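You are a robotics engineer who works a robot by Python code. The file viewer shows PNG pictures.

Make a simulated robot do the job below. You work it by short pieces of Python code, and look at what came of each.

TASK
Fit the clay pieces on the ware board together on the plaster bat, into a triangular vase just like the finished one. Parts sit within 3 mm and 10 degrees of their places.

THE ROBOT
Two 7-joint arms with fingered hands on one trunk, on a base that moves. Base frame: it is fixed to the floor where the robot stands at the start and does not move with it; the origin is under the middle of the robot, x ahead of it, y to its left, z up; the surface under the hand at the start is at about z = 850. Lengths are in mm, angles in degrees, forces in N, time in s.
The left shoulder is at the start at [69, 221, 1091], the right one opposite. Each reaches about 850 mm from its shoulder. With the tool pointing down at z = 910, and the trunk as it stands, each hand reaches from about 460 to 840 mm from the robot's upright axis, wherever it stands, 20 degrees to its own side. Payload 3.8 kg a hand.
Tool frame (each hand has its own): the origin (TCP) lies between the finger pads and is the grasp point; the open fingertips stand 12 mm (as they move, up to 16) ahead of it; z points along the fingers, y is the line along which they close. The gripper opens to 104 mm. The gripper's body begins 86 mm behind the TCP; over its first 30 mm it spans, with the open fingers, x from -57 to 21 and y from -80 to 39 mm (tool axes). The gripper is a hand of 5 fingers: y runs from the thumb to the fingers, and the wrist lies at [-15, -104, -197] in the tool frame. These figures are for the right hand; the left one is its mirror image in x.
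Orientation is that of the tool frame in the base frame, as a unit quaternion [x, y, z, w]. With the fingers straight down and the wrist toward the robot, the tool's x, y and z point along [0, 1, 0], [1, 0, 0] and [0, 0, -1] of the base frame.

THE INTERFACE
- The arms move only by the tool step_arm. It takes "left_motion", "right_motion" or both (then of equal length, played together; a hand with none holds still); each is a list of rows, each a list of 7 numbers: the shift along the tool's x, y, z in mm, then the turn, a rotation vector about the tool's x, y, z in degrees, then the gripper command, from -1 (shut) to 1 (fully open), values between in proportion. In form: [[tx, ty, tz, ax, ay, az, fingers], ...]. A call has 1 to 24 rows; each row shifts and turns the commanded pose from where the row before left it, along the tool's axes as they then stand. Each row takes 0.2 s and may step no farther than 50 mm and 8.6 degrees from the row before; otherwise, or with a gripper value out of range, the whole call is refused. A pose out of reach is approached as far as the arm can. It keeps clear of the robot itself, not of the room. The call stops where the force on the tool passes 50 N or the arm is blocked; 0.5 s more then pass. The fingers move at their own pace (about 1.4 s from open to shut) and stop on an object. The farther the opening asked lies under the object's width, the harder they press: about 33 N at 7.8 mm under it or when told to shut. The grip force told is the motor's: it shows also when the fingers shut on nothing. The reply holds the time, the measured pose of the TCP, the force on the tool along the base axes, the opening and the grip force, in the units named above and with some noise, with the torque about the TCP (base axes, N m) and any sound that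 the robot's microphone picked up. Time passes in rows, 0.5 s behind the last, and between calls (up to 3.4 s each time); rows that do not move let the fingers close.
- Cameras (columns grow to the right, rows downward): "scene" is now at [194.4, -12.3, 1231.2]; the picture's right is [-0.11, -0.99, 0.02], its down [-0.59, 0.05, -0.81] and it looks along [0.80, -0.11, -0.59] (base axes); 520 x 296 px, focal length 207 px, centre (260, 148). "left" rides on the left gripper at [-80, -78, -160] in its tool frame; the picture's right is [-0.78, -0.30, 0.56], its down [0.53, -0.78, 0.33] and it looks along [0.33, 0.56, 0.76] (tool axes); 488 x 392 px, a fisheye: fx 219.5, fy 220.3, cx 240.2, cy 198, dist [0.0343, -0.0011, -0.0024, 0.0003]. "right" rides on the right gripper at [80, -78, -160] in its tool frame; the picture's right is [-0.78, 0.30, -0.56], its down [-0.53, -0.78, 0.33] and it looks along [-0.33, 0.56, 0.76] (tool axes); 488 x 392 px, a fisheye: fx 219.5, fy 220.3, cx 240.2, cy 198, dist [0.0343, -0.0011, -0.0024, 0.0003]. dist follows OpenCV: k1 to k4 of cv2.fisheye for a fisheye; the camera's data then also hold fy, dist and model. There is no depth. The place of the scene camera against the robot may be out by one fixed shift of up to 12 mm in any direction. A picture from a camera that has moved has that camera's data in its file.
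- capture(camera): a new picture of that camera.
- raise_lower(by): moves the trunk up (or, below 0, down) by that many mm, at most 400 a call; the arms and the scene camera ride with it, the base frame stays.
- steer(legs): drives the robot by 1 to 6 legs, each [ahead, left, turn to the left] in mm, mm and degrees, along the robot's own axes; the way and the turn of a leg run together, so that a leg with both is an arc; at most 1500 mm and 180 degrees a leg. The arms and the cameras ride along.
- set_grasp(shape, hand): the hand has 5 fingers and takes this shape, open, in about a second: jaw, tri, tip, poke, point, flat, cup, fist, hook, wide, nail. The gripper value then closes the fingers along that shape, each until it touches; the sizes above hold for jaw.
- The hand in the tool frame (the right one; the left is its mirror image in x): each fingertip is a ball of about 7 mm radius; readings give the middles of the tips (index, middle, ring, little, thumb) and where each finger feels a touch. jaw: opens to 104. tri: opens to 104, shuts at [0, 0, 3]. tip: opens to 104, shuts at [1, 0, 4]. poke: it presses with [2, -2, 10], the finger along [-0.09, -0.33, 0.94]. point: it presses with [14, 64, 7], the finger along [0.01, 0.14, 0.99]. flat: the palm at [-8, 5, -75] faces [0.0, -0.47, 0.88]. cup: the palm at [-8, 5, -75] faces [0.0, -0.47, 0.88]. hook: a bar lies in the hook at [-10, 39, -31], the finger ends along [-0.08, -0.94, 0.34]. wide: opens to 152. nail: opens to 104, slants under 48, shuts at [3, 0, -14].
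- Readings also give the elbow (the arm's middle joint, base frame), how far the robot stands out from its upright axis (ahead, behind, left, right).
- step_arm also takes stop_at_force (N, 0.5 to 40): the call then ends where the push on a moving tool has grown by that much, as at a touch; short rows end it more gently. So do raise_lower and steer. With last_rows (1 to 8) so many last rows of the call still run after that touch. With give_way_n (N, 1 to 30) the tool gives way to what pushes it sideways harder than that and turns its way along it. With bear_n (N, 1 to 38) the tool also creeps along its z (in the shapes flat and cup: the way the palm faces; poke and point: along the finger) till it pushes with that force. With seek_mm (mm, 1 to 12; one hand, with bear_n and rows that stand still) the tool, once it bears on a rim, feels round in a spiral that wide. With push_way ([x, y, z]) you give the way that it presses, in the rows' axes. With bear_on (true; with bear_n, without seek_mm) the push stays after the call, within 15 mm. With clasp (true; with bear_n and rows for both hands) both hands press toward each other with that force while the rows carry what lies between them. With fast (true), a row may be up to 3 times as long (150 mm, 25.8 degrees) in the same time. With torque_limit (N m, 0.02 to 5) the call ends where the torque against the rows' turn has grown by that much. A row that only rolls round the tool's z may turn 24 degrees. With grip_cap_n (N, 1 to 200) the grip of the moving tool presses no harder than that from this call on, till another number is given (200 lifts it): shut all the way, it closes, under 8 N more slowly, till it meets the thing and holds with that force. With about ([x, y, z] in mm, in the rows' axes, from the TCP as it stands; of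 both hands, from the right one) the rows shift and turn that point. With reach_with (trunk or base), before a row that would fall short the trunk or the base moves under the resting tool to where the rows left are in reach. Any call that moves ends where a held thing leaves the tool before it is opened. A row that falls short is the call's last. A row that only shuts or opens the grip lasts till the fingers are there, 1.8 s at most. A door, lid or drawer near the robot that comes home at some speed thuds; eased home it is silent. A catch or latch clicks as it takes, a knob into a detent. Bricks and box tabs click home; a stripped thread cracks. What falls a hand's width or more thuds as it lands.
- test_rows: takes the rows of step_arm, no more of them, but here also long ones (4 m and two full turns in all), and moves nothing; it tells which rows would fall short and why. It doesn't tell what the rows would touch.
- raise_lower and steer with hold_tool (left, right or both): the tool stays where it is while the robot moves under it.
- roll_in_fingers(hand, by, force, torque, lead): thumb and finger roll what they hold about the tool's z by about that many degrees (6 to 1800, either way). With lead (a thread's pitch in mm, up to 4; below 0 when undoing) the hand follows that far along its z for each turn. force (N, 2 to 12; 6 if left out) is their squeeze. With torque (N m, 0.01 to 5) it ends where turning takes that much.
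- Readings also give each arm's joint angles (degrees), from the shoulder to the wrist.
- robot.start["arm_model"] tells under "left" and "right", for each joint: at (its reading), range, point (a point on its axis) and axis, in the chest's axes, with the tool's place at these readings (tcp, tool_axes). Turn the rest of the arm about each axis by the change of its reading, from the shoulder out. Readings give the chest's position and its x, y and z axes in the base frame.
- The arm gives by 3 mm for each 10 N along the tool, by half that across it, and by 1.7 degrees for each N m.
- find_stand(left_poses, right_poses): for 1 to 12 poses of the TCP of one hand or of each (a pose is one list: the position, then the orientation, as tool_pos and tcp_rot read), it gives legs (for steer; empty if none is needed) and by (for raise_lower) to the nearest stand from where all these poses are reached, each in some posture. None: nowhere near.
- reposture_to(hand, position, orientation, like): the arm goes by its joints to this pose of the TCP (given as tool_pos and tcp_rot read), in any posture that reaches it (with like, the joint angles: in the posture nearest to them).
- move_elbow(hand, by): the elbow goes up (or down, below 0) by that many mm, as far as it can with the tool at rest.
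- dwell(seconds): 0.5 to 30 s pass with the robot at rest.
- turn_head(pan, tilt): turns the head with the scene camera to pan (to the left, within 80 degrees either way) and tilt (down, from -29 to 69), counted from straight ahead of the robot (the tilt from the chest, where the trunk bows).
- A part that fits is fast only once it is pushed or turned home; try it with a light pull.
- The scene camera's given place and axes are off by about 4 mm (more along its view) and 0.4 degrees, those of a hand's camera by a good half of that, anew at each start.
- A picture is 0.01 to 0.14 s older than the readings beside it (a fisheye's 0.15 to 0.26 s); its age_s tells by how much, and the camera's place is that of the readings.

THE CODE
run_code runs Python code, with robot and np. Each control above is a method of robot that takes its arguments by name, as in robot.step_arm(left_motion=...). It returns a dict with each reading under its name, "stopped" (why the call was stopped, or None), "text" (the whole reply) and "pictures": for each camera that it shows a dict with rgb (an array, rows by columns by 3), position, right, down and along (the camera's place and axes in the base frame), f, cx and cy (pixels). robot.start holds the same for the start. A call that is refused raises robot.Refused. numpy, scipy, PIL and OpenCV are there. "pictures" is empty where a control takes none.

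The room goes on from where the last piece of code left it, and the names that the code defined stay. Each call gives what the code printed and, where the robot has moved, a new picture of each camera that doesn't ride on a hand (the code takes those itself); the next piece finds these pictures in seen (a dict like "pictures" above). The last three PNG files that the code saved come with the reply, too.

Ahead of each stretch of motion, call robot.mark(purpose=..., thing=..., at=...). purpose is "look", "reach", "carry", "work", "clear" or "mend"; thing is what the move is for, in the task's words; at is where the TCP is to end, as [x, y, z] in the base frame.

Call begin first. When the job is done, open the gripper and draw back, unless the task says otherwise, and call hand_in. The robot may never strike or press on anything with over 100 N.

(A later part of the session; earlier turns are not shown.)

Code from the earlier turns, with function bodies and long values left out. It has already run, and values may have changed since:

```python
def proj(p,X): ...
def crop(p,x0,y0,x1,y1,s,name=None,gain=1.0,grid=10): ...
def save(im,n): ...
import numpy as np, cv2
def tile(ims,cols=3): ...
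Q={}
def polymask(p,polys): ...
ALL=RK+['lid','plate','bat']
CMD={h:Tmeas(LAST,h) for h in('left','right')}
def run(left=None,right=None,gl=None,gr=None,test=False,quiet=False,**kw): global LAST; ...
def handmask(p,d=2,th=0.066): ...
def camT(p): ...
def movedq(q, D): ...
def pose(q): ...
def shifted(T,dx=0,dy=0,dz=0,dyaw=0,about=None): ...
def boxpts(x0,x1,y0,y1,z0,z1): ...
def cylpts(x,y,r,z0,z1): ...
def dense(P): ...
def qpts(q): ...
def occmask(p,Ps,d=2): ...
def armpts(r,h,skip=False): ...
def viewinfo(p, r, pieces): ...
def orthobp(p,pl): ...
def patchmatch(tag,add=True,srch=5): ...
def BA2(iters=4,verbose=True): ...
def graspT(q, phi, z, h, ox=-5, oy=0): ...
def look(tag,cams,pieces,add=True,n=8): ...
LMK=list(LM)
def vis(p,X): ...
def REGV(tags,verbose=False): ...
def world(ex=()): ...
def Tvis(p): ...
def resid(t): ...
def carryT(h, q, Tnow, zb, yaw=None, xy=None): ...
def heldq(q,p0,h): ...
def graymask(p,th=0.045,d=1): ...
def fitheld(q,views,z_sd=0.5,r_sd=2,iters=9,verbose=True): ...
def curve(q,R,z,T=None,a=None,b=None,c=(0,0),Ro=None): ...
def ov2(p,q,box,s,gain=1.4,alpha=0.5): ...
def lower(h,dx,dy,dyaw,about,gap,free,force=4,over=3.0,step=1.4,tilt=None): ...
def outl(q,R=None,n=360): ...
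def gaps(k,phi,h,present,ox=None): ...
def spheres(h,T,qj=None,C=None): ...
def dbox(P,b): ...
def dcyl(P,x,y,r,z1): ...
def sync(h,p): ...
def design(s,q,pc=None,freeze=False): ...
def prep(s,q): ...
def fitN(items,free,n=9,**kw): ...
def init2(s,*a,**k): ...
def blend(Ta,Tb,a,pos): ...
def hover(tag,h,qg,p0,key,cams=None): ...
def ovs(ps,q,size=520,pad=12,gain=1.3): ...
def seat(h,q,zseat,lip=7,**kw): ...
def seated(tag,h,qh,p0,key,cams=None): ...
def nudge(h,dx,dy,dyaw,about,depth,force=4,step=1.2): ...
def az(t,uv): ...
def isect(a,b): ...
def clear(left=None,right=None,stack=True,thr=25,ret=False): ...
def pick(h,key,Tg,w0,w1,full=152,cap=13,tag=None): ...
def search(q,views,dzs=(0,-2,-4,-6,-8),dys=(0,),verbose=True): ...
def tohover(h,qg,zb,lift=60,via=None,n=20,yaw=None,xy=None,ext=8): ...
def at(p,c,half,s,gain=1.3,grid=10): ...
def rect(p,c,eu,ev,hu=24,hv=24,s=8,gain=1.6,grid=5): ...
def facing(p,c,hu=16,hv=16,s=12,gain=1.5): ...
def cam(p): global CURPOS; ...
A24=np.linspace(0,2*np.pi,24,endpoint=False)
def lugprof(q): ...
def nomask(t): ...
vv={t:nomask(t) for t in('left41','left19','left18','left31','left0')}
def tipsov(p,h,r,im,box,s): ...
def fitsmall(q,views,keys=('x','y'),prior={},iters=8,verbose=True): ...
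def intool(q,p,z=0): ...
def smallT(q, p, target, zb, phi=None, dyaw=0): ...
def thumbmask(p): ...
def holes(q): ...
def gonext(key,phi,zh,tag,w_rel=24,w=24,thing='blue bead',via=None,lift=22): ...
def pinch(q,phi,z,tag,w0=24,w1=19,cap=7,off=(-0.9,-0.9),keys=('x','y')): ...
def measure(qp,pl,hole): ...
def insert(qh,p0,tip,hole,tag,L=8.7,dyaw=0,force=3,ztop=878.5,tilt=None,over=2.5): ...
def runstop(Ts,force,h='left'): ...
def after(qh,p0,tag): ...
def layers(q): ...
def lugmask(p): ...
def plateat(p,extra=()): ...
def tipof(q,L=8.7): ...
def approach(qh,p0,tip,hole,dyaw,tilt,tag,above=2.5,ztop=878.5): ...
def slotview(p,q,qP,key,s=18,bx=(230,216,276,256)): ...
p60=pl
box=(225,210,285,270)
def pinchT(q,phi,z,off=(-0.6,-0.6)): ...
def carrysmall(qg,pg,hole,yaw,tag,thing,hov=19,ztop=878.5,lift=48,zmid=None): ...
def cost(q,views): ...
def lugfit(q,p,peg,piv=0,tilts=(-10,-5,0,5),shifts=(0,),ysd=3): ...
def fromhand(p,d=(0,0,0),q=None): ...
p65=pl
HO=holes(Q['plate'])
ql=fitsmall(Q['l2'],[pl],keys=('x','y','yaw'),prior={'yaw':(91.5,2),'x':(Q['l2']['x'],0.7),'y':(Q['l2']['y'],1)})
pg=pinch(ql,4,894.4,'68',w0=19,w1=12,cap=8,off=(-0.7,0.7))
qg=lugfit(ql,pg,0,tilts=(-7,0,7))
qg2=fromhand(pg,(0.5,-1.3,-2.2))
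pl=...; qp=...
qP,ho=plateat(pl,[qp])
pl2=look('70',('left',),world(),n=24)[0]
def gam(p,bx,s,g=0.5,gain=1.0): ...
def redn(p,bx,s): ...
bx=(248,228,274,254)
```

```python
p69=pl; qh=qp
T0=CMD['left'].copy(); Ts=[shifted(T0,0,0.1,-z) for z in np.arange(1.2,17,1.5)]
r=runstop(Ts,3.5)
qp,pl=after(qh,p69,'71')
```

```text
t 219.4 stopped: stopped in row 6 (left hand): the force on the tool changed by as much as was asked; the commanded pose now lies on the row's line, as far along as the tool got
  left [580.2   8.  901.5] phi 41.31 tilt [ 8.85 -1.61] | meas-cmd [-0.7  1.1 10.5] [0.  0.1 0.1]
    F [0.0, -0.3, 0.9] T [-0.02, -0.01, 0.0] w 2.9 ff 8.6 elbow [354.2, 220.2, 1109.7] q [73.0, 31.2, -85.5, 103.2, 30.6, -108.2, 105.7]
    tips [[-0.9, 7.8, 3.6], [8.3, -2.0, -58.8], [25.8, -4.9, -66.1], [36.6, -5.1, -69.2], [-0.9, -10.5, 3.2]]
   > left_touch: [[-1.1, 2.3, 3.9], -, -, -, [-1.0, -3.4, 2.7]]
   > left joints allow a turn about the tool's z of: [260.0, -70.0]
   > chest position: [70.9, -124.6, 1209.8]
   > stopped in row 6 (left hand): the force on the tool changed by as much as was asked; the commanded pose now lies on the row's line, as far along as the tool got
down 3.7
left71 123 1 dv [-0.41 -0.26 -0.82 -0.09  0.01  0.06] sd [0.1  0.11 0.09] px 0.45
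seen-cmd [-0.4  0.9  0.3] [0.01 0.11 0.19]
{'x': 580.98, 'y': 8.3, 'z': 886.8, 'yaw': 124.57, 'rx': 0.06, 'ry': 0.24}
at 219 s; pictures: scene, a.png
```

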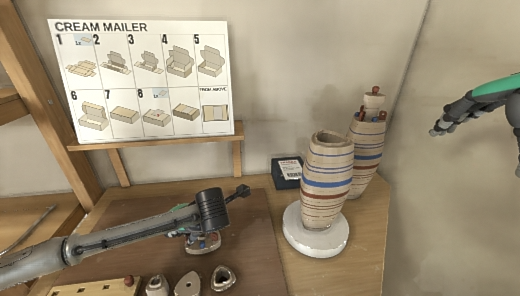

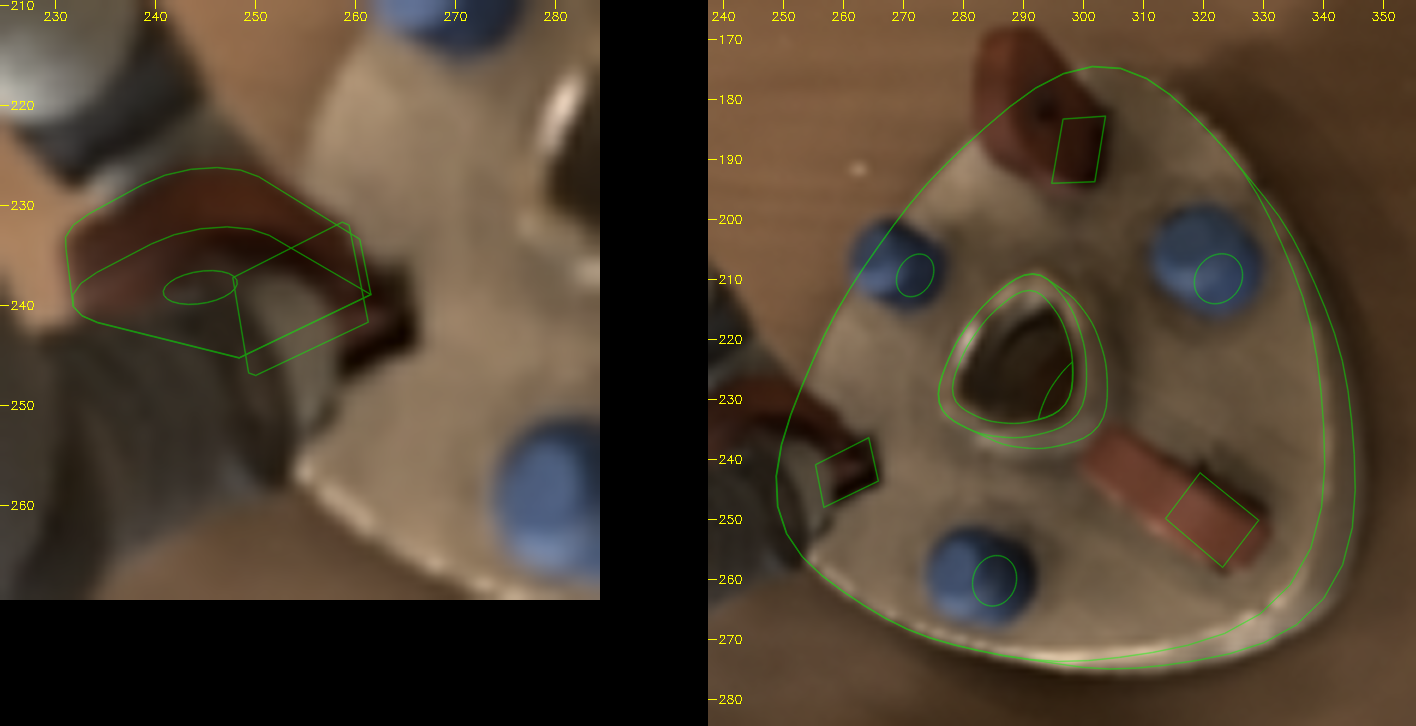

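```python
p71=pl; qh=qp
T0=CMD['left'].copy(); Ts=[shifted(T0,0,-0.8,1.0),shifted(T0,0,-1.7,0.8)]+[shifted(T0,0,-1.7,-z) for z in np.arange(0.7,13,1.5)]
r=runstop(Ts,3.5)
qp,pl=after(qh,p71,'72')
```

```text
t 221.0 stopped: stopped in row 5 (left hand): the force on the tool changed by as much as was asked; the commanded pose now lies on the row's line, as far along as the tool got
  left [580.    6.3 901.5] phi 41.36 tilt [ 8.84 -1.6 ] | meas-cmd [-0.7  0.4 11.4] [0.  0.1 0.1]
    F [-1.2, 0.6, 1.3] T [-0.05, 0.01, -0.04] w 1.7 ff 8.3 elbow [356.9, 223.1, 1110.0] q [72.9, 30.9, -85.4, 103.0, 30.5, -108.3, 105.7]
    tips [[-0.9, 7.8, 3.6], [8.3, -2.0, -58.8], [25.8, -4.9, -66.1], [36.6, -5.1, -69.2], [0.2, -9.8, 3.4]]
   > left_touch: [[-1.1, 3.1, 4.3], -, -, -, [-0.4, -4.3, 3.1]]
   > left joints allow a turn about the tool's z of: [260.0, -70.0]
   > chest position: [71.0, -124.7, 1209.8]
   > stopped in row 5 (left hand): the force on the tool changed by as much as was asked; the commanded pose now lies on the row's line, as far along as the tool got
down 0.0
left72 133 1 dv [-0.71  1.13 -1.33 -0.1  -0.03  0.05] sd [0.1  0.11 0.09] px 0.44
seen-cmd [-0.5  0.  -0.2] [0.01 0.17 0.16]
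{'x': 580.6, 'y': 6.33, 'z': 886.3, 'yaw': 124.53, 'rx': 0.06, 'ry': 0.3}
at 221 s; pictures: scene, a.png
```

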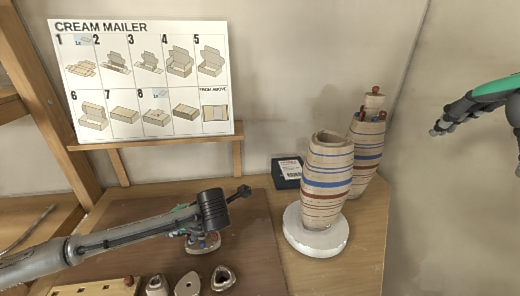

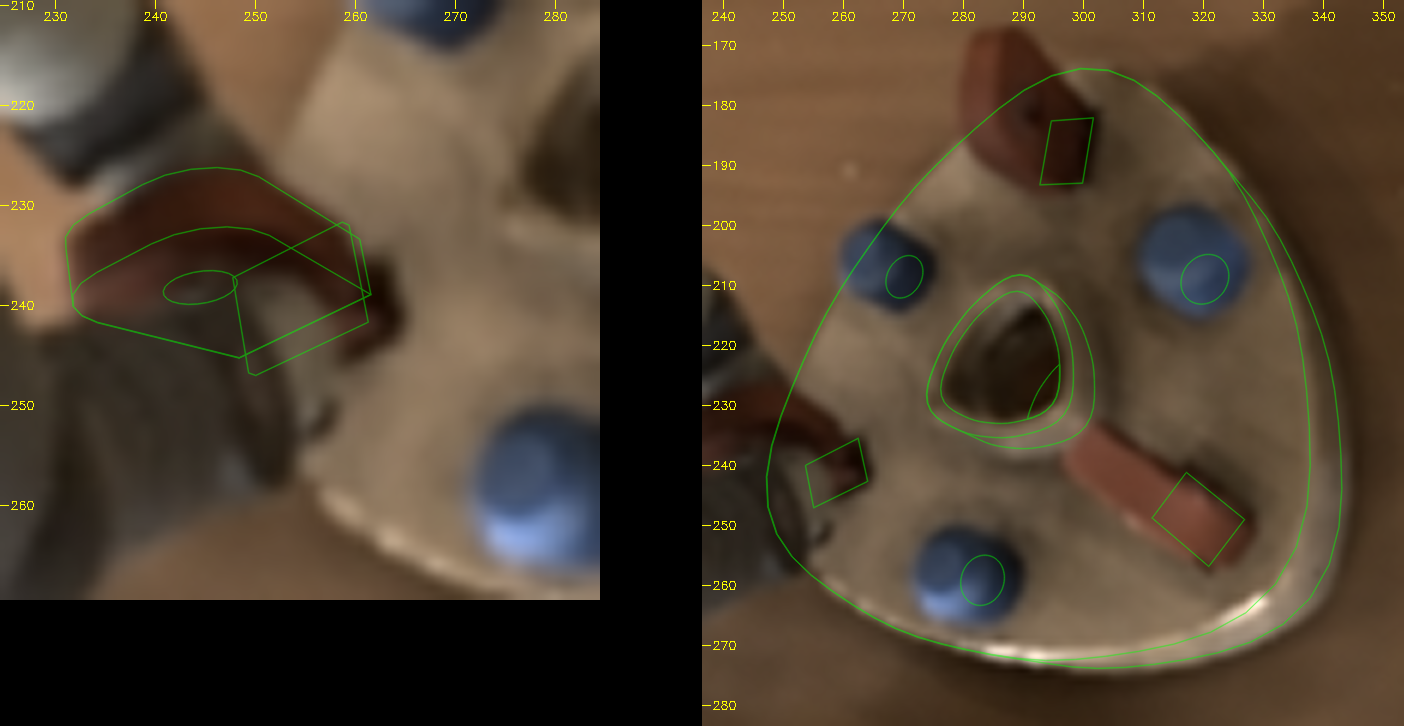

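```python
p72=pl; qh=qp
pl2=look('73',('left',),world(),n=24)[0]
qP,ho=plateat(pl,[qp]); print(ho['sl2'])
bx=(246,226,272,252)
save(tile([gam(pl2,bx,22,0.55,1.5),gam(p71,bx,22,0.55,1.5),gam(p60,bx,22,0.6,1.2),gam(p65,bx,22,0.6,1.2)],2),'a.png')
save(slotview(pl2,qp,qP,'sl2'),'b.png')
```

```text
left73 139 1 dv [-0.72  1.16 -1.3  -0.1  -0.02  0.05] sd [0.09 0.1  0.08] px 0.35
{'x': 601.0, 'y': -22.82, 'z': 862.21, 'yaw': 4.85, 'rx': 0.0, 'ry': 0.0} {} sd [0.11, 0.18, 0.47]
[580.44623654   6.7005015  878.53061829]
at 221 s; pictures: a.png, b.png
```

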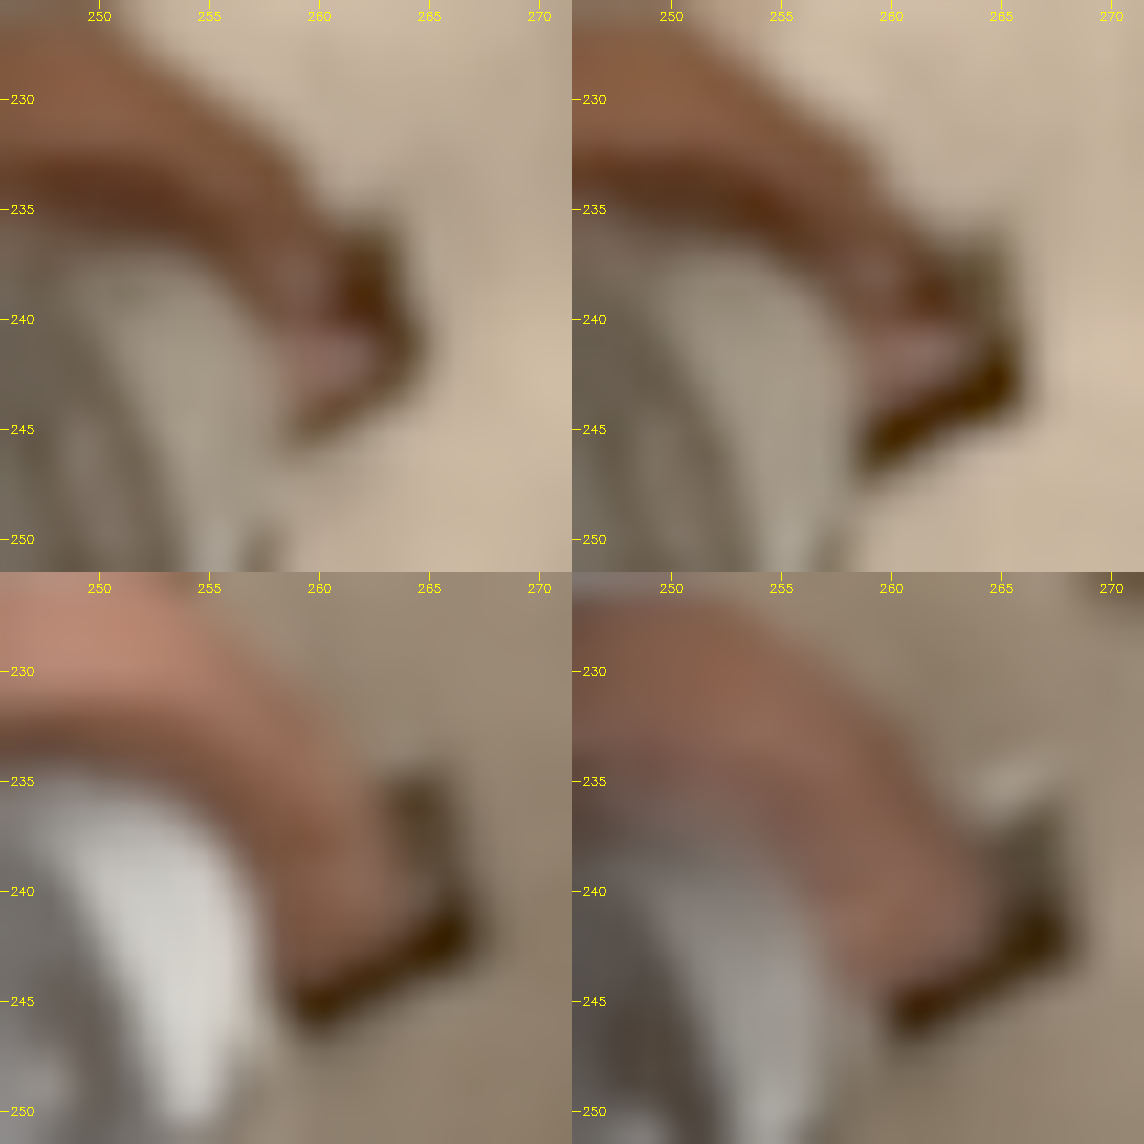

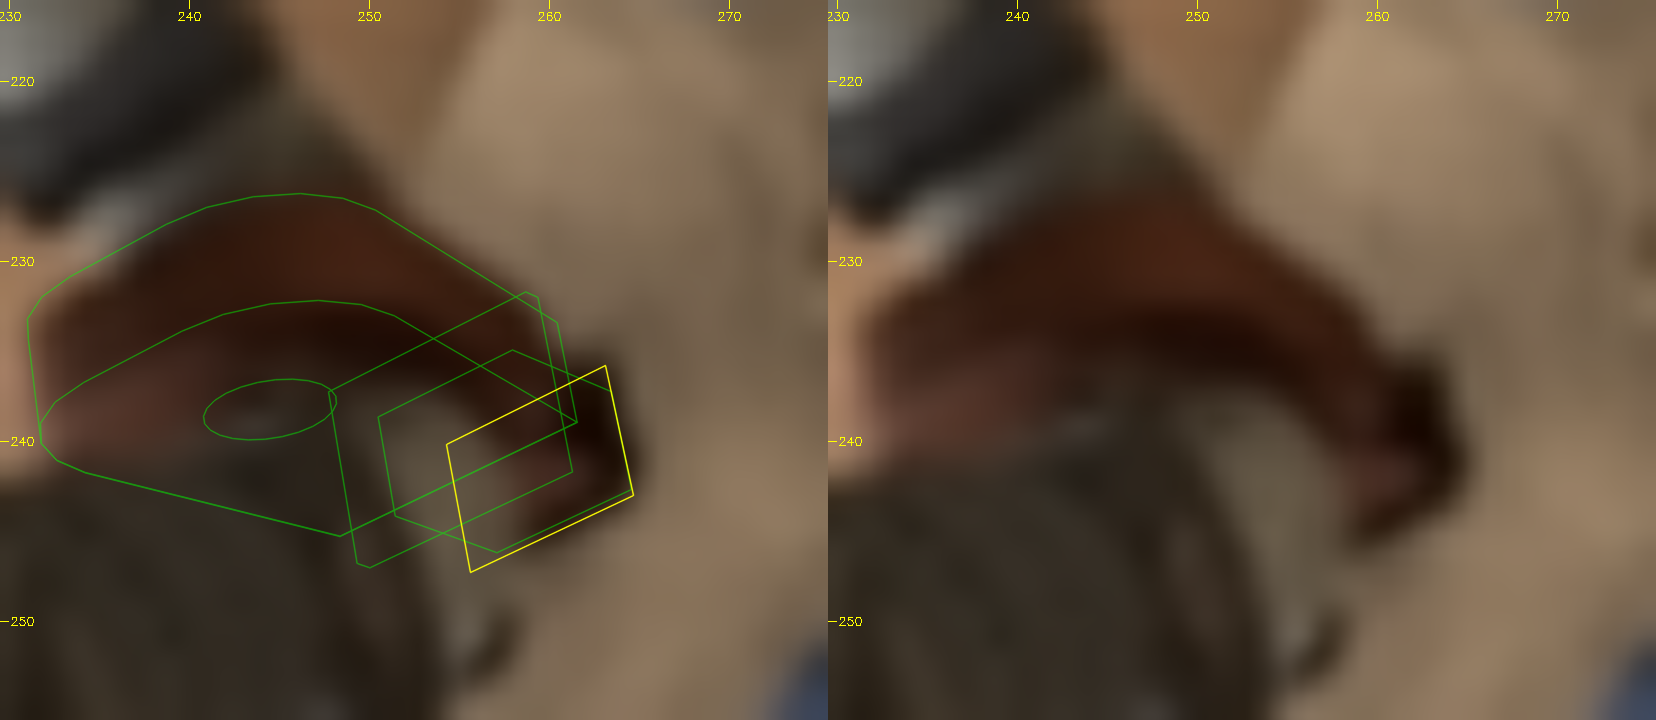

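```python
T0=CMD['left'].copy(); T1=shifted(T0,0,0,-1.2)
r=run(left=[T1]*5)
print([l for l in r['text'].split('\n') if 'mean' in l])
qp,pl=after(qh,p72,'74')
save(tile([gam(pl,bx,22,0.55,1.5),gam(pl2,bx,22,0.55,1.5)],2),'b.png')
```

```text
t 222.1 stopped: None
  left [579.5   6.4 900.8] phi 41.36 tilt [ 8.84 -1.6 ] | meas-cmd [-0.8  0.5 -0.4] [0.  0.1 0.1]
    F [-1.5, -0.3, -0.4] T [-0.02, 0.01, -0.02] w 1.5 ff 7.9 elbow [356.9, 223.1, 1110.0] q [72.8, 30.8, -85.5, 102.9, 30.4, -108.2, 105.8]
    tips [[-0.9, 7.8, 3.6], [8.3, -2.0, -58.8], [25.8, -4.9, -66.1], [36.6, -5.1, -69.2], [0.2, -9.8, 3.4]]
   > left_touch: [[-0.3, 3.2, 4.7], -, -, -, [-0.9, -4.8, 2.8]]
   > left joints allow a turn about the tool's z of: [260.0, -70.0]
   > chest position: [71.1, -124.6, 1209.9]
['left_mean force: [-0.46, -0.28, 0.26]', 'right_mean force: [-0.1, 0.31, 0.09]']
left74 137 1 dv [-1.43  0.   -0.17 -0.08 -0.    0.09] sd [0.09 0.11 0.08] px 0.43
seen-cmd [-0.3 -0.2 -0. ] [0.04 0.19 0.19]
{'x': 580.43, 'y': 6.14, 'z': 885.11, 'yaw': 124.57, 'rx': 0.09, 'ry': 0.32}
at 222 s; pictures: scene, a.png, b.png
```

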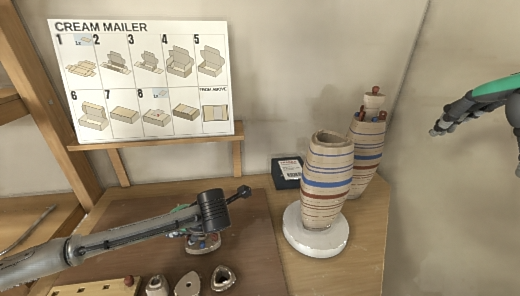

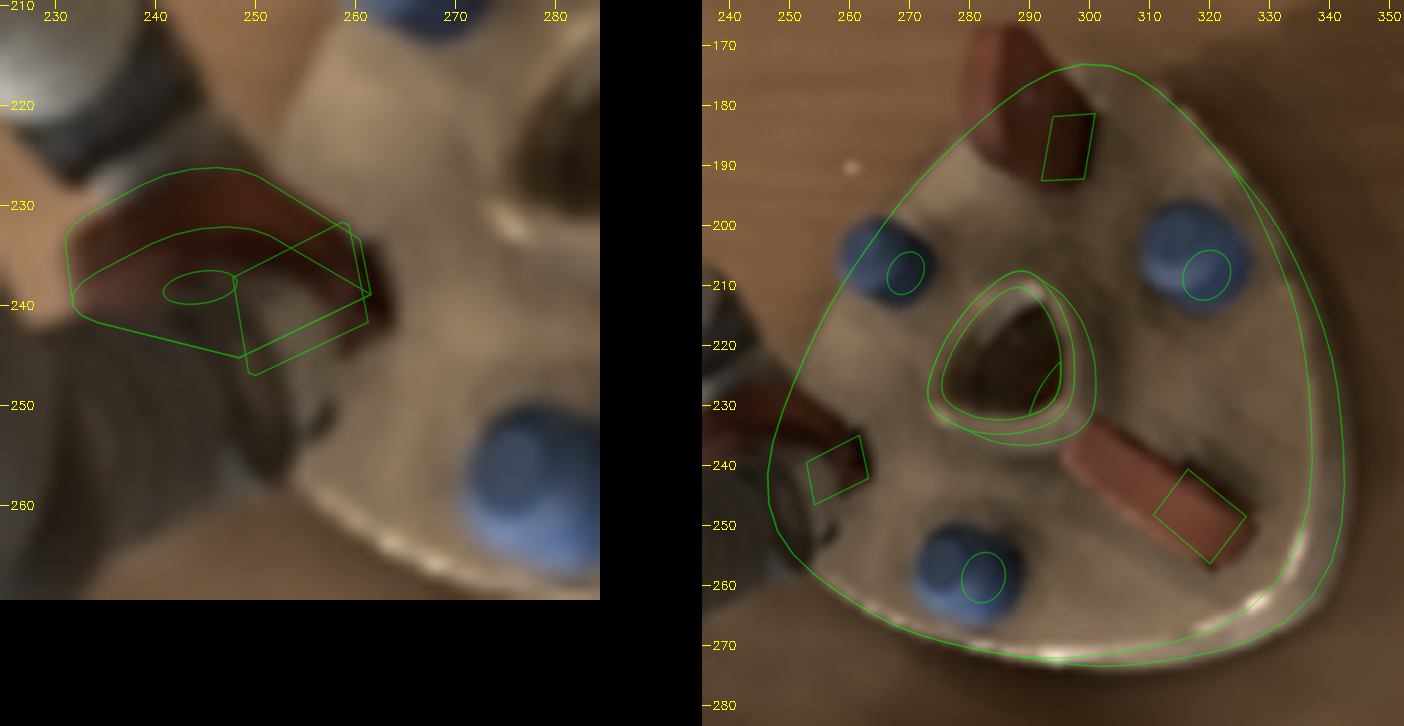

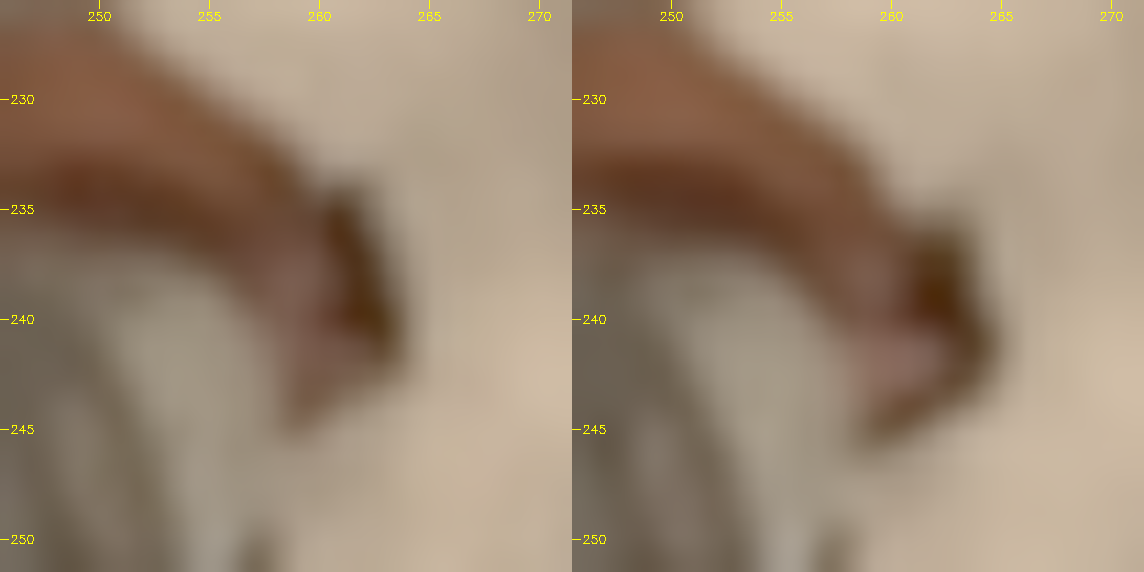

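```python
p74=pl; qh=qp
T0=CMD['left'].copy(); Ts=[shifted(T0,-0.2,0,-z) for z in np.arange(1.5,12.1,1.5)]
r=runstop(Ts,4)
qp,pl=after(qh,p74,'75')
```

```text
t 224.2 stopped: stopped in row 8 (left hand): the force on the tool changed by as much as was asked; the commanded pose now lies on the row's line, as far along as the tool got
  left [580.4   6.5 893.5] phi 41.35 tilt [ 8.89 -1.5 ] | meas-cmd [0.5 0.8 4.3] [0.1 0.2 0.1]
    F [-0.4, 0.4, 1.5] T [-0.03, 0.0, 0.0] w 1.4 ff 8.0 elbow [357.7, 219.1, 1104.6] q [72.0, 30.8, -85.8, 102.5, 29.7, -107.6, 106.0]
    tips [[-0.9, 7.8, 3.6], [8.3, -2.0, -58.8], [25.8, -4.9, -66.1], [36.6, -5.1, -69.2], [0.2, -9.8, 3.4]]
   > left_touch: [[-0.8, 3.1, 3.6], -, -, -, [-1.0, -3.9, 3.3]]
   > left joints allow a turn about the tool's z of: [260.0, -70.0]
   > chest position: [70.8, -124.6, 1209.8]
   > stopped in row 8 (left hand): the force on the tool changed by as much as was asked; the commanded pose now lies on the row's line, as far along as the tool got
down 7.3
left75 135 1 dv [-0.68  0.33  0.32 -0.08  0.07  0.02] sd [0.09 0.1  0.08] px 0.4
seen-cmd [0.2 0.4 1. ] [-0.03  0.11  0.19]
{'x': 580.51, 'y': 6.57, 'z': 878.02, 'yaw': 124.57, 'rx': 0.02, 'ry': 0.24}
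at 224 s; pictures: scene, a.png
```

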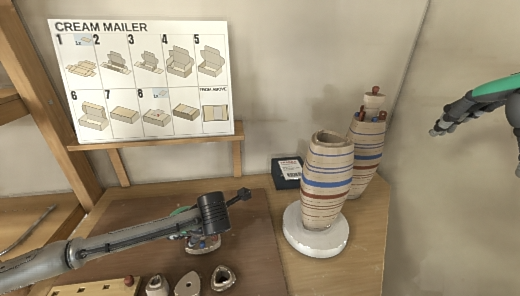

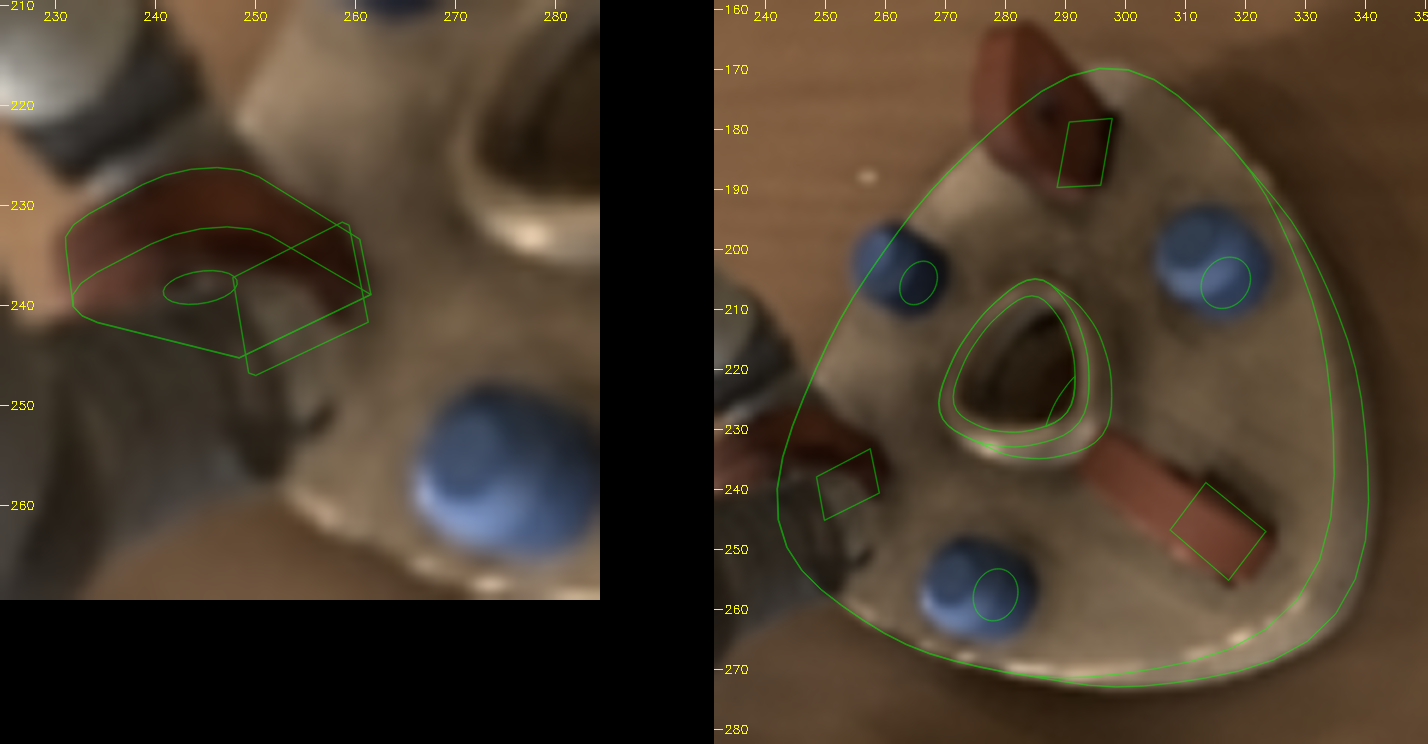

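```python
Q['plate'].update(x=601.1,y=-22.4,yaw=5.2); HO=holes(Q['plate'])
Q['l2']=dict(qp,z=878.5,peg=0,x=HO['sl2'][0],y=HO['sl2'][1],yaw=125.2,rx=0,ry=0); ALL.insert(0,'l2')
PT=-4.
pl=gonext('knob',0,912,'76',w_rel=19,w=29,thing='red knob',via=[512,102,936],lift=26)
qk=fitsmall(Q['knob'],[pl])
for t in('left57','left62','left76','left45','left49','left54'): vv[t]=nomask(t)
vs=[vv[t] for t in('left41','left42','left47','left57','left62','left76')]
qn=fitsmall(Q['neck'],vs,keys=('x','y','yaw','H','Rb','Rt','Rl','Ri','hl'),prior={'hl':(7,0.5)},iters=9)
qf=fitsmall(Q['flare'],[vv[t] for t in('left41','left42','left76','left45','left49','left54')],keys=('x','y','yaw','H','Rb','Rt','Rl','Ri','hl'),prior={'hl':(7,0.5),'Rb':(17.7,0.5)},iters=9)
qd=fitsmall(Q['lid'],[vv[t] for t in('left41','left42','left57','left76','left45','left49','left54')],keys=('x','y','yaw','H','Rb','Rt','rh'),iters=9)
save(tile([ov2(pl,qk,(215,200,295,280),6,1.6)]+ovs([vv['left76'],vv['left41'],vv['left57']],qn,480,8,1.4)+ovs([vv['left76'],vv['left41']],qf,480,8,1.4)+ovs([vv['left76'],vv['left41']],qd,480,8,1.4),4),'a.png')
save(crop(pl,250,20,488,250,5,gain=1.4,grid=20),'b.png')
```

```text
t 227.4 stopped: None
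  left [497.1 124.7 912. ] phi 0.16 tilt [ 0.17 -4.05] | meas-cmd [-0.6  4.  -0. ] [ 0.2 -0.1  0.2]
    F [0.0, 0.4, -0.8] T [-0.01, -0.01, 0.02] w 31.0 ff 0.0 elbow [169.2, 380.5, 1178.6] q [66.9, 82.7, -83.1, 135.5, 33.5, -58.2, 69.7]
    tips [[-0.6, 20.8, 4.0], [8.9, -4.4, -47.2], [25.3, -7.0, -55.7], [35.8, -8.0, -62.4], [-0.3, -23.0, 3.9]]
   > left joints allow a turn about the tool's z of: [220.0, -110.0]
   > chest position: [71.0, -124.5, 1209.9]
left76 142 1 dv [ 0.5  -2.38 -1.61 -0.09  0.03 -0.  ] sd [0.19 0.12 0.18] px 0.41
seen-cmd [0.2 1.3 2.2] [ 0.05 -0.03  0.17]
{'x': 496.82, 'y': 120.08, 'z': 875.6, 'yaw': 0.0, 'rx': 0.0, 'ry': 0.0} {} sd [0.13, 0.15]
{'x': 482.59, 'y': 57.84, 'z': 862.35, 'yaw': 0.48, 'rx': 0.0, 'ry': 0.0} {'H': 31.92, 'Rb': 20.78, 'Rt': 18.51, 'Rl': 11.88, 'Ri': 8.25, 'hl': 6.02} sd [0.05, 0.03, 0.16, 0.11, 0.05, 0.04, 0.05, 0.06, 0.12]
{'x': 483.89, 'y': -79.55, 'z': 862.35, 'yaw': 14.45, 'rx': 0.0, 'ry': 0.0} {'H': 19.49, 'Rb': 18.75, 'Rt': 26.16, 'Rl': 19.4, 'Ri': 16.07, 'hl': 6.3} sd [0.03, 0.03, 0.12, 0.08, 0.13, 0.04, 0.05, 0.05, 0.11]
{'x': 478.5, 'y': -6.78, 'z': 862.35, 'yaw': -9.88, 'rx': 0.0, 'ry': 0.0} {'H': 16.46, 'Rb': 27.11, 'Rt': 26.22, 'rh': 4.83} sd [0.02, 0.02, 0.11, 0.04, 0.03, 0.02, 0.02]
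at 227 s; pictures: scene, a.png, b.png
```

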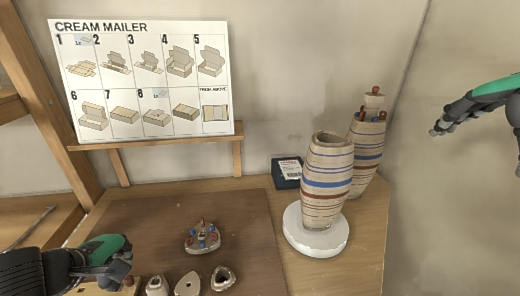

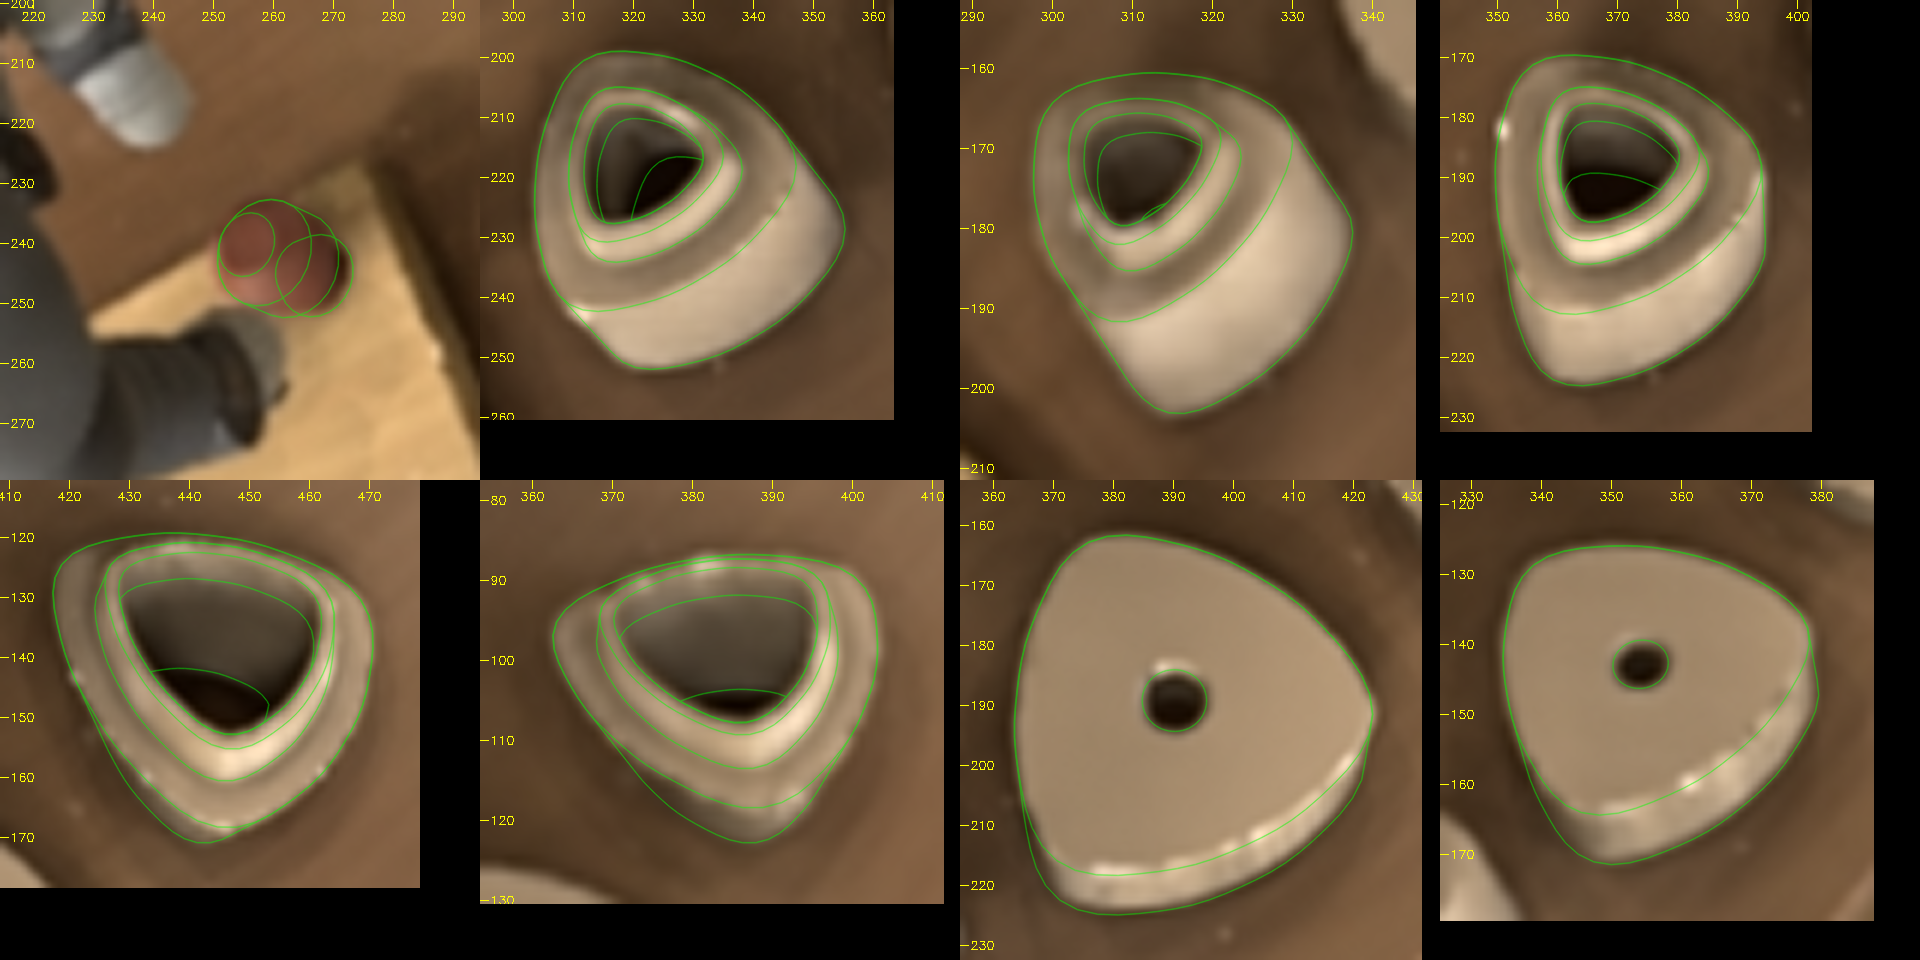

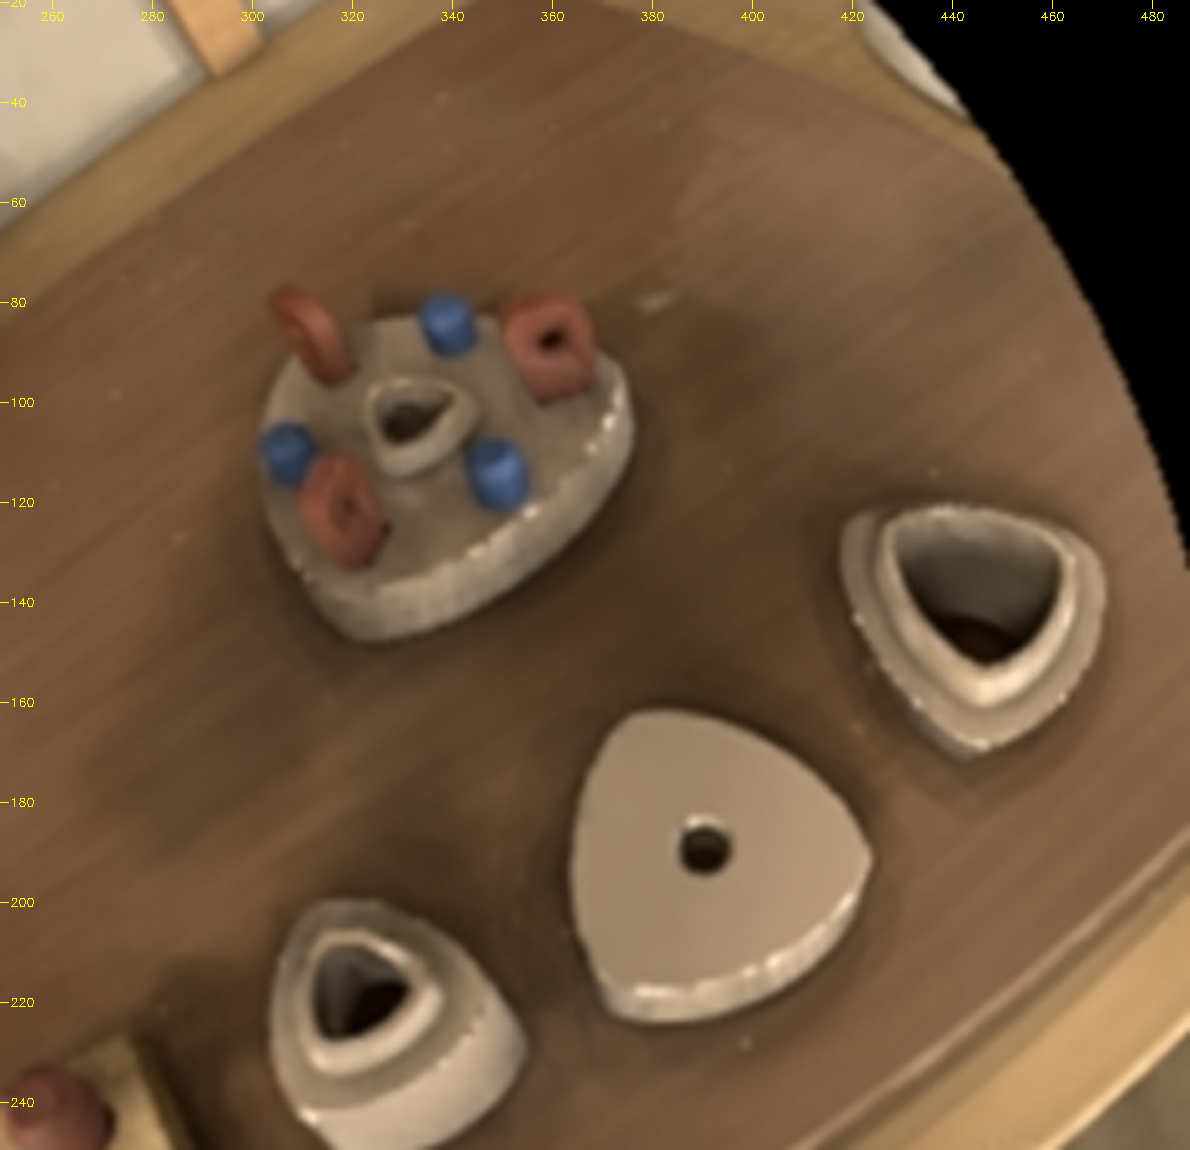

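```python
Q['neck']=qn; Q['flare']=qf; Q['lid']=qd; Q['knob']=qk
pg=pinch(qk,0,892.3,'77',w0=29,w1=23,cap=8,off=(-0.9,0.4))
qg=fitsmall(qk,[pg],keys=('x','y','rx','ry'),prior={'rx':(0,3),'ry':(0,3)}); print(intool(qg,pg,13),intool(qg,pg,-8.7))
save(tile([ov2(pg,qg,box,13,1.8),crop(pg,*box,13,gain=2)],2),'a.png')
```

```text
t 230.0 stopped: None
  left [496.4 120.1 890.8] phi 0.24 tilt [ 0.17 -4.05] | meas-cmd [-0.  -0.9 -1.5] [ 0.2 -0.1  0.2]
    F [-0.1, -0.3, 1.0] T [0.03, -0.02, 0.02] w 11.7 ff 7.7 elbow [177.0, 380.3, 1170.8] q [64.2, 80.7, -84.5, 134.2, 28.8, -57.5, 72.7]
    tips [[-0.7, 13.5, 3.8], [8.2, -3.4, -53.9], [25.6, -6.5, -61.2], [36.0, -7.7, -66.7], [-0.3, -14.6, 3.1]]
   > left_touch: [[1.0, 8.3, 4.1], -, -, -, [0.6, -8.4, 2.0]]
   > left joints allow a turn about the tool's z of: [230.0, -110.0]
   > chest position: [71.0, -124.5, 1209.9]
left77 136 1 dv [ 0.22 -0.32 -0.62 -0.17  0.01  0.05] sd [0.19 0.11 0.17] px 0.45
seen-cmd [-1.2 -2.  -0.6] [0.06 0.03 0.33]
{'x': 499.93, 'y': 120.81, 'z': 875.6, 'yaw': 0.0, 'rx': -0.55, 'ry': -6.13} {} sd [0.35, 0.29, 0.99, 0.98]
[1.9  3.07 3.36] [ 1.65  3.89 25.05]
at 230 s; pictures: scene, a.png
```

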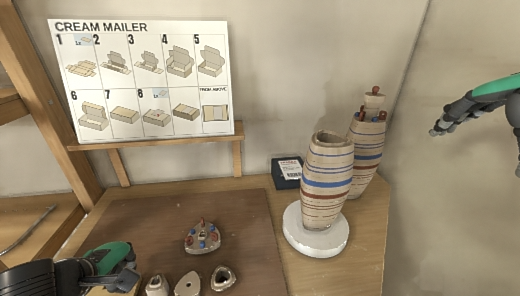

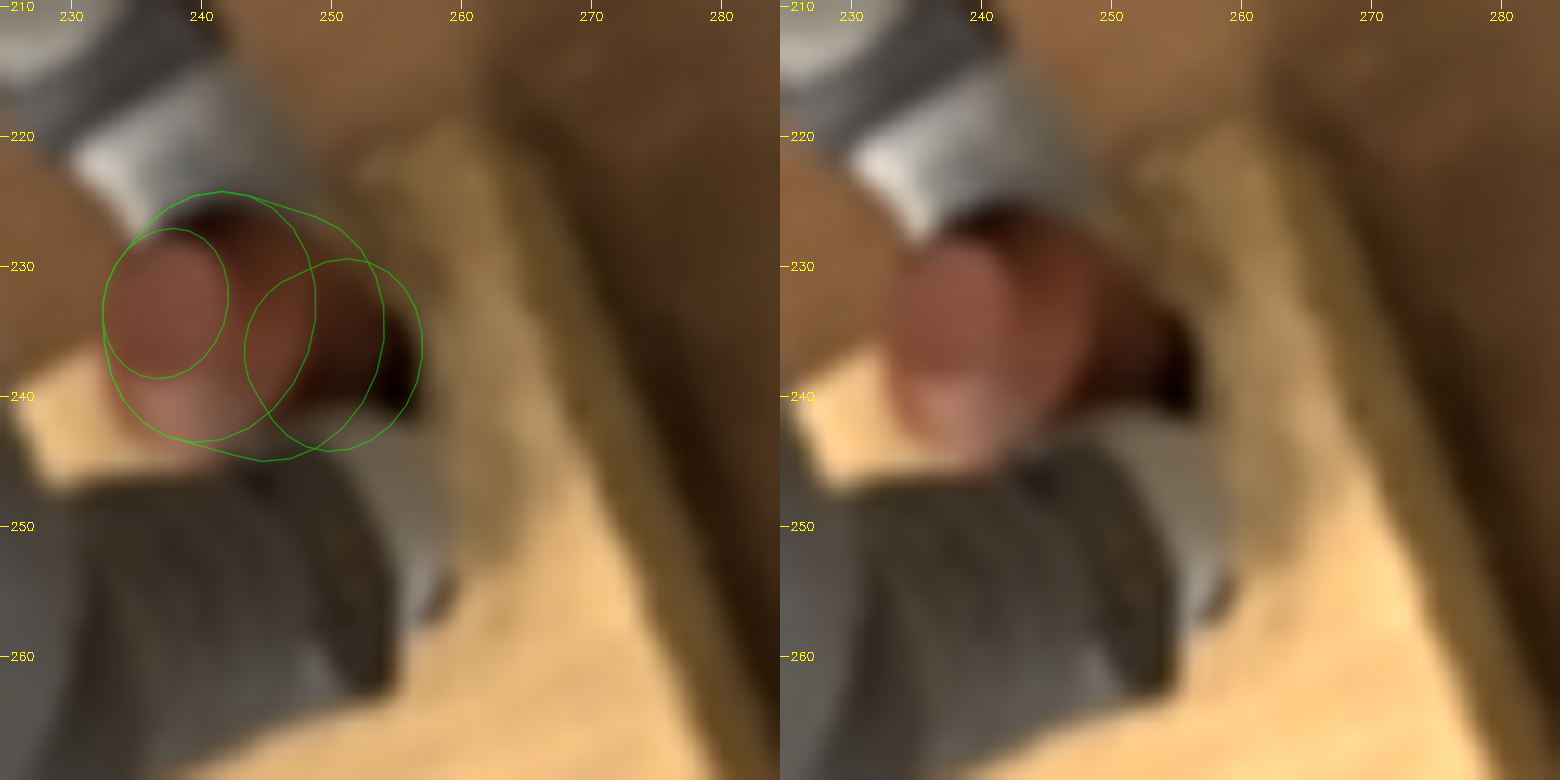

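```python
FK=[[(226,247),(241,245.5),(247,241),(252,240),(257,241),(260,246),(261,258),(226,262)]]
def knobmask(p): p['mask']=(handmask(p,1)&~polymask(p,[[(228,220),(268,220),(268,247),(228,247)]]))|polymask(p,FK)
knobmask(pg)
qg=fitsmall(dict(qg,x=497.3,y=120.6,rx=0,ry=0),[pg],keys=('x','y','rx','ry'),prior={'rx':(0,3),'ry':(0,3)}); print(intool(qg,pg,13),intool(qg,pg,-8.7))
im0=ov2(pg,qg,box,13,1.8)
LMK.remove('lid')
qp,pl=carrysmall(qg,pg,(Q['lid']['x'],Q['lid']['y']),0,'78','red knob',hov=16,ztop=878.7,lift=50,zmid=938); knobmask(pl)
qh=fitsmall(dict(qp,peg=1,rp=3.6,L=8.7),[pl],keys=('x','y','rx','ry'),prior={'rx':(0,5),'ry':(0,5)}); print(intool(qh,pl,13),intool(qh,pl,-8.7),tipof(qh))
qd=fitsmall(Q['lid'],[(pl,[qh])],keys=('x','y','yaw'))
def holeview(p,q,c,r,s=18,bx=(228,216,276,256)):
    im=ov2(p,q,bx,s,1.7); X=np.array(c)+np.c_[r*np.cos(A24),r*np.sin(A24),0*A24]
    cv2.polylines(im,[np.round((proj(cam(p),X)-bx[:2]+.5)*s).astype(np.int32)],True,(255,255,0),1,cv2.LINE_AA)
    return tile([im,gam(p,bx,s,0.65,1.3)],2)
save(holeview(pl,qh,(qd['x'],qd['y'],878.7),4.6),'a.png'); save(im0,'b.png')
```

```text
{'x': 497.54, 'y': 121.38, 'z': 875.6, 'yaw': 0.0, 'rx': 1.35, 'ry': -1.02} {} sd [0.32, 0.42, 1.18, 0.98]
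[2.04 1.85 3.21] [ 2.53  0.73 24.88]
t 232.6 stopped: None
  left [477.2  -7.8 907.4] phi 0.44 tilt [-1.2  -3.17] | meas-cmd [ 0.7  1.  -3.5] [ 0.1 -0.2  0.4]
    F [0.8, 0.4, -0.1] T [0.0, 0.02, 0.0] w 12.2 ff 7.4 elbow [273.5, 326.1, 1122.3] q [67.8, 57.8, -86.2, 136.8, 26.6, -80.1, 84.4]
    tips [[-1.2, 14.6, 4.2], [7.8, -2.1, -58.8], [25.3, -4.3, -65.7], [37.0, -4.9, -71.1], [-0.7, -14.3, 2.5]]
   > left_touch: [[0.4, 8.8, 3.9], -, -, -, [0.8, -7.8, 2.8]]
   > left joints allow a turn about the tool's z of: [250.0, -90.0]
   > chest position: [71.6, -123.2, 1208.5]
left78 119 5 dv [ 0.2  -0.93 -0.37 -0.1   0.02  0.03] sd [0.17 0.11 0.11] px 0.37
seen-cmd [-0.2  0.6 -2.5] [-0.02 -0.18  0.41]
pred {'x': 478.35, 'y': -6.18, 'z': 892.23, 'yaw': 0.08, 'rx': -0.09, 'ry': -0.22}
{'x': 478.62, 'y': -6.62, 'z': 892.23, 'yaw': 0.08, 'rx': -1.8, 'ry': -0.2} {} sd [0.33, 0.32, 1.11, 1.32]
[1.99 2.12 3.23] [ 1.82  1.   24.9 ] [478.65493932  -6.89498032 883.53347715]
{'x': 479.06, 'y': -6.49, 'z': 862.35, 'yaw': -10.71, 'rx': 0.0, 'ry': 0.0} {} sd [0.13, 0.14, 0.62]
at 233 s; pictures: scene, a.png, b.png
```

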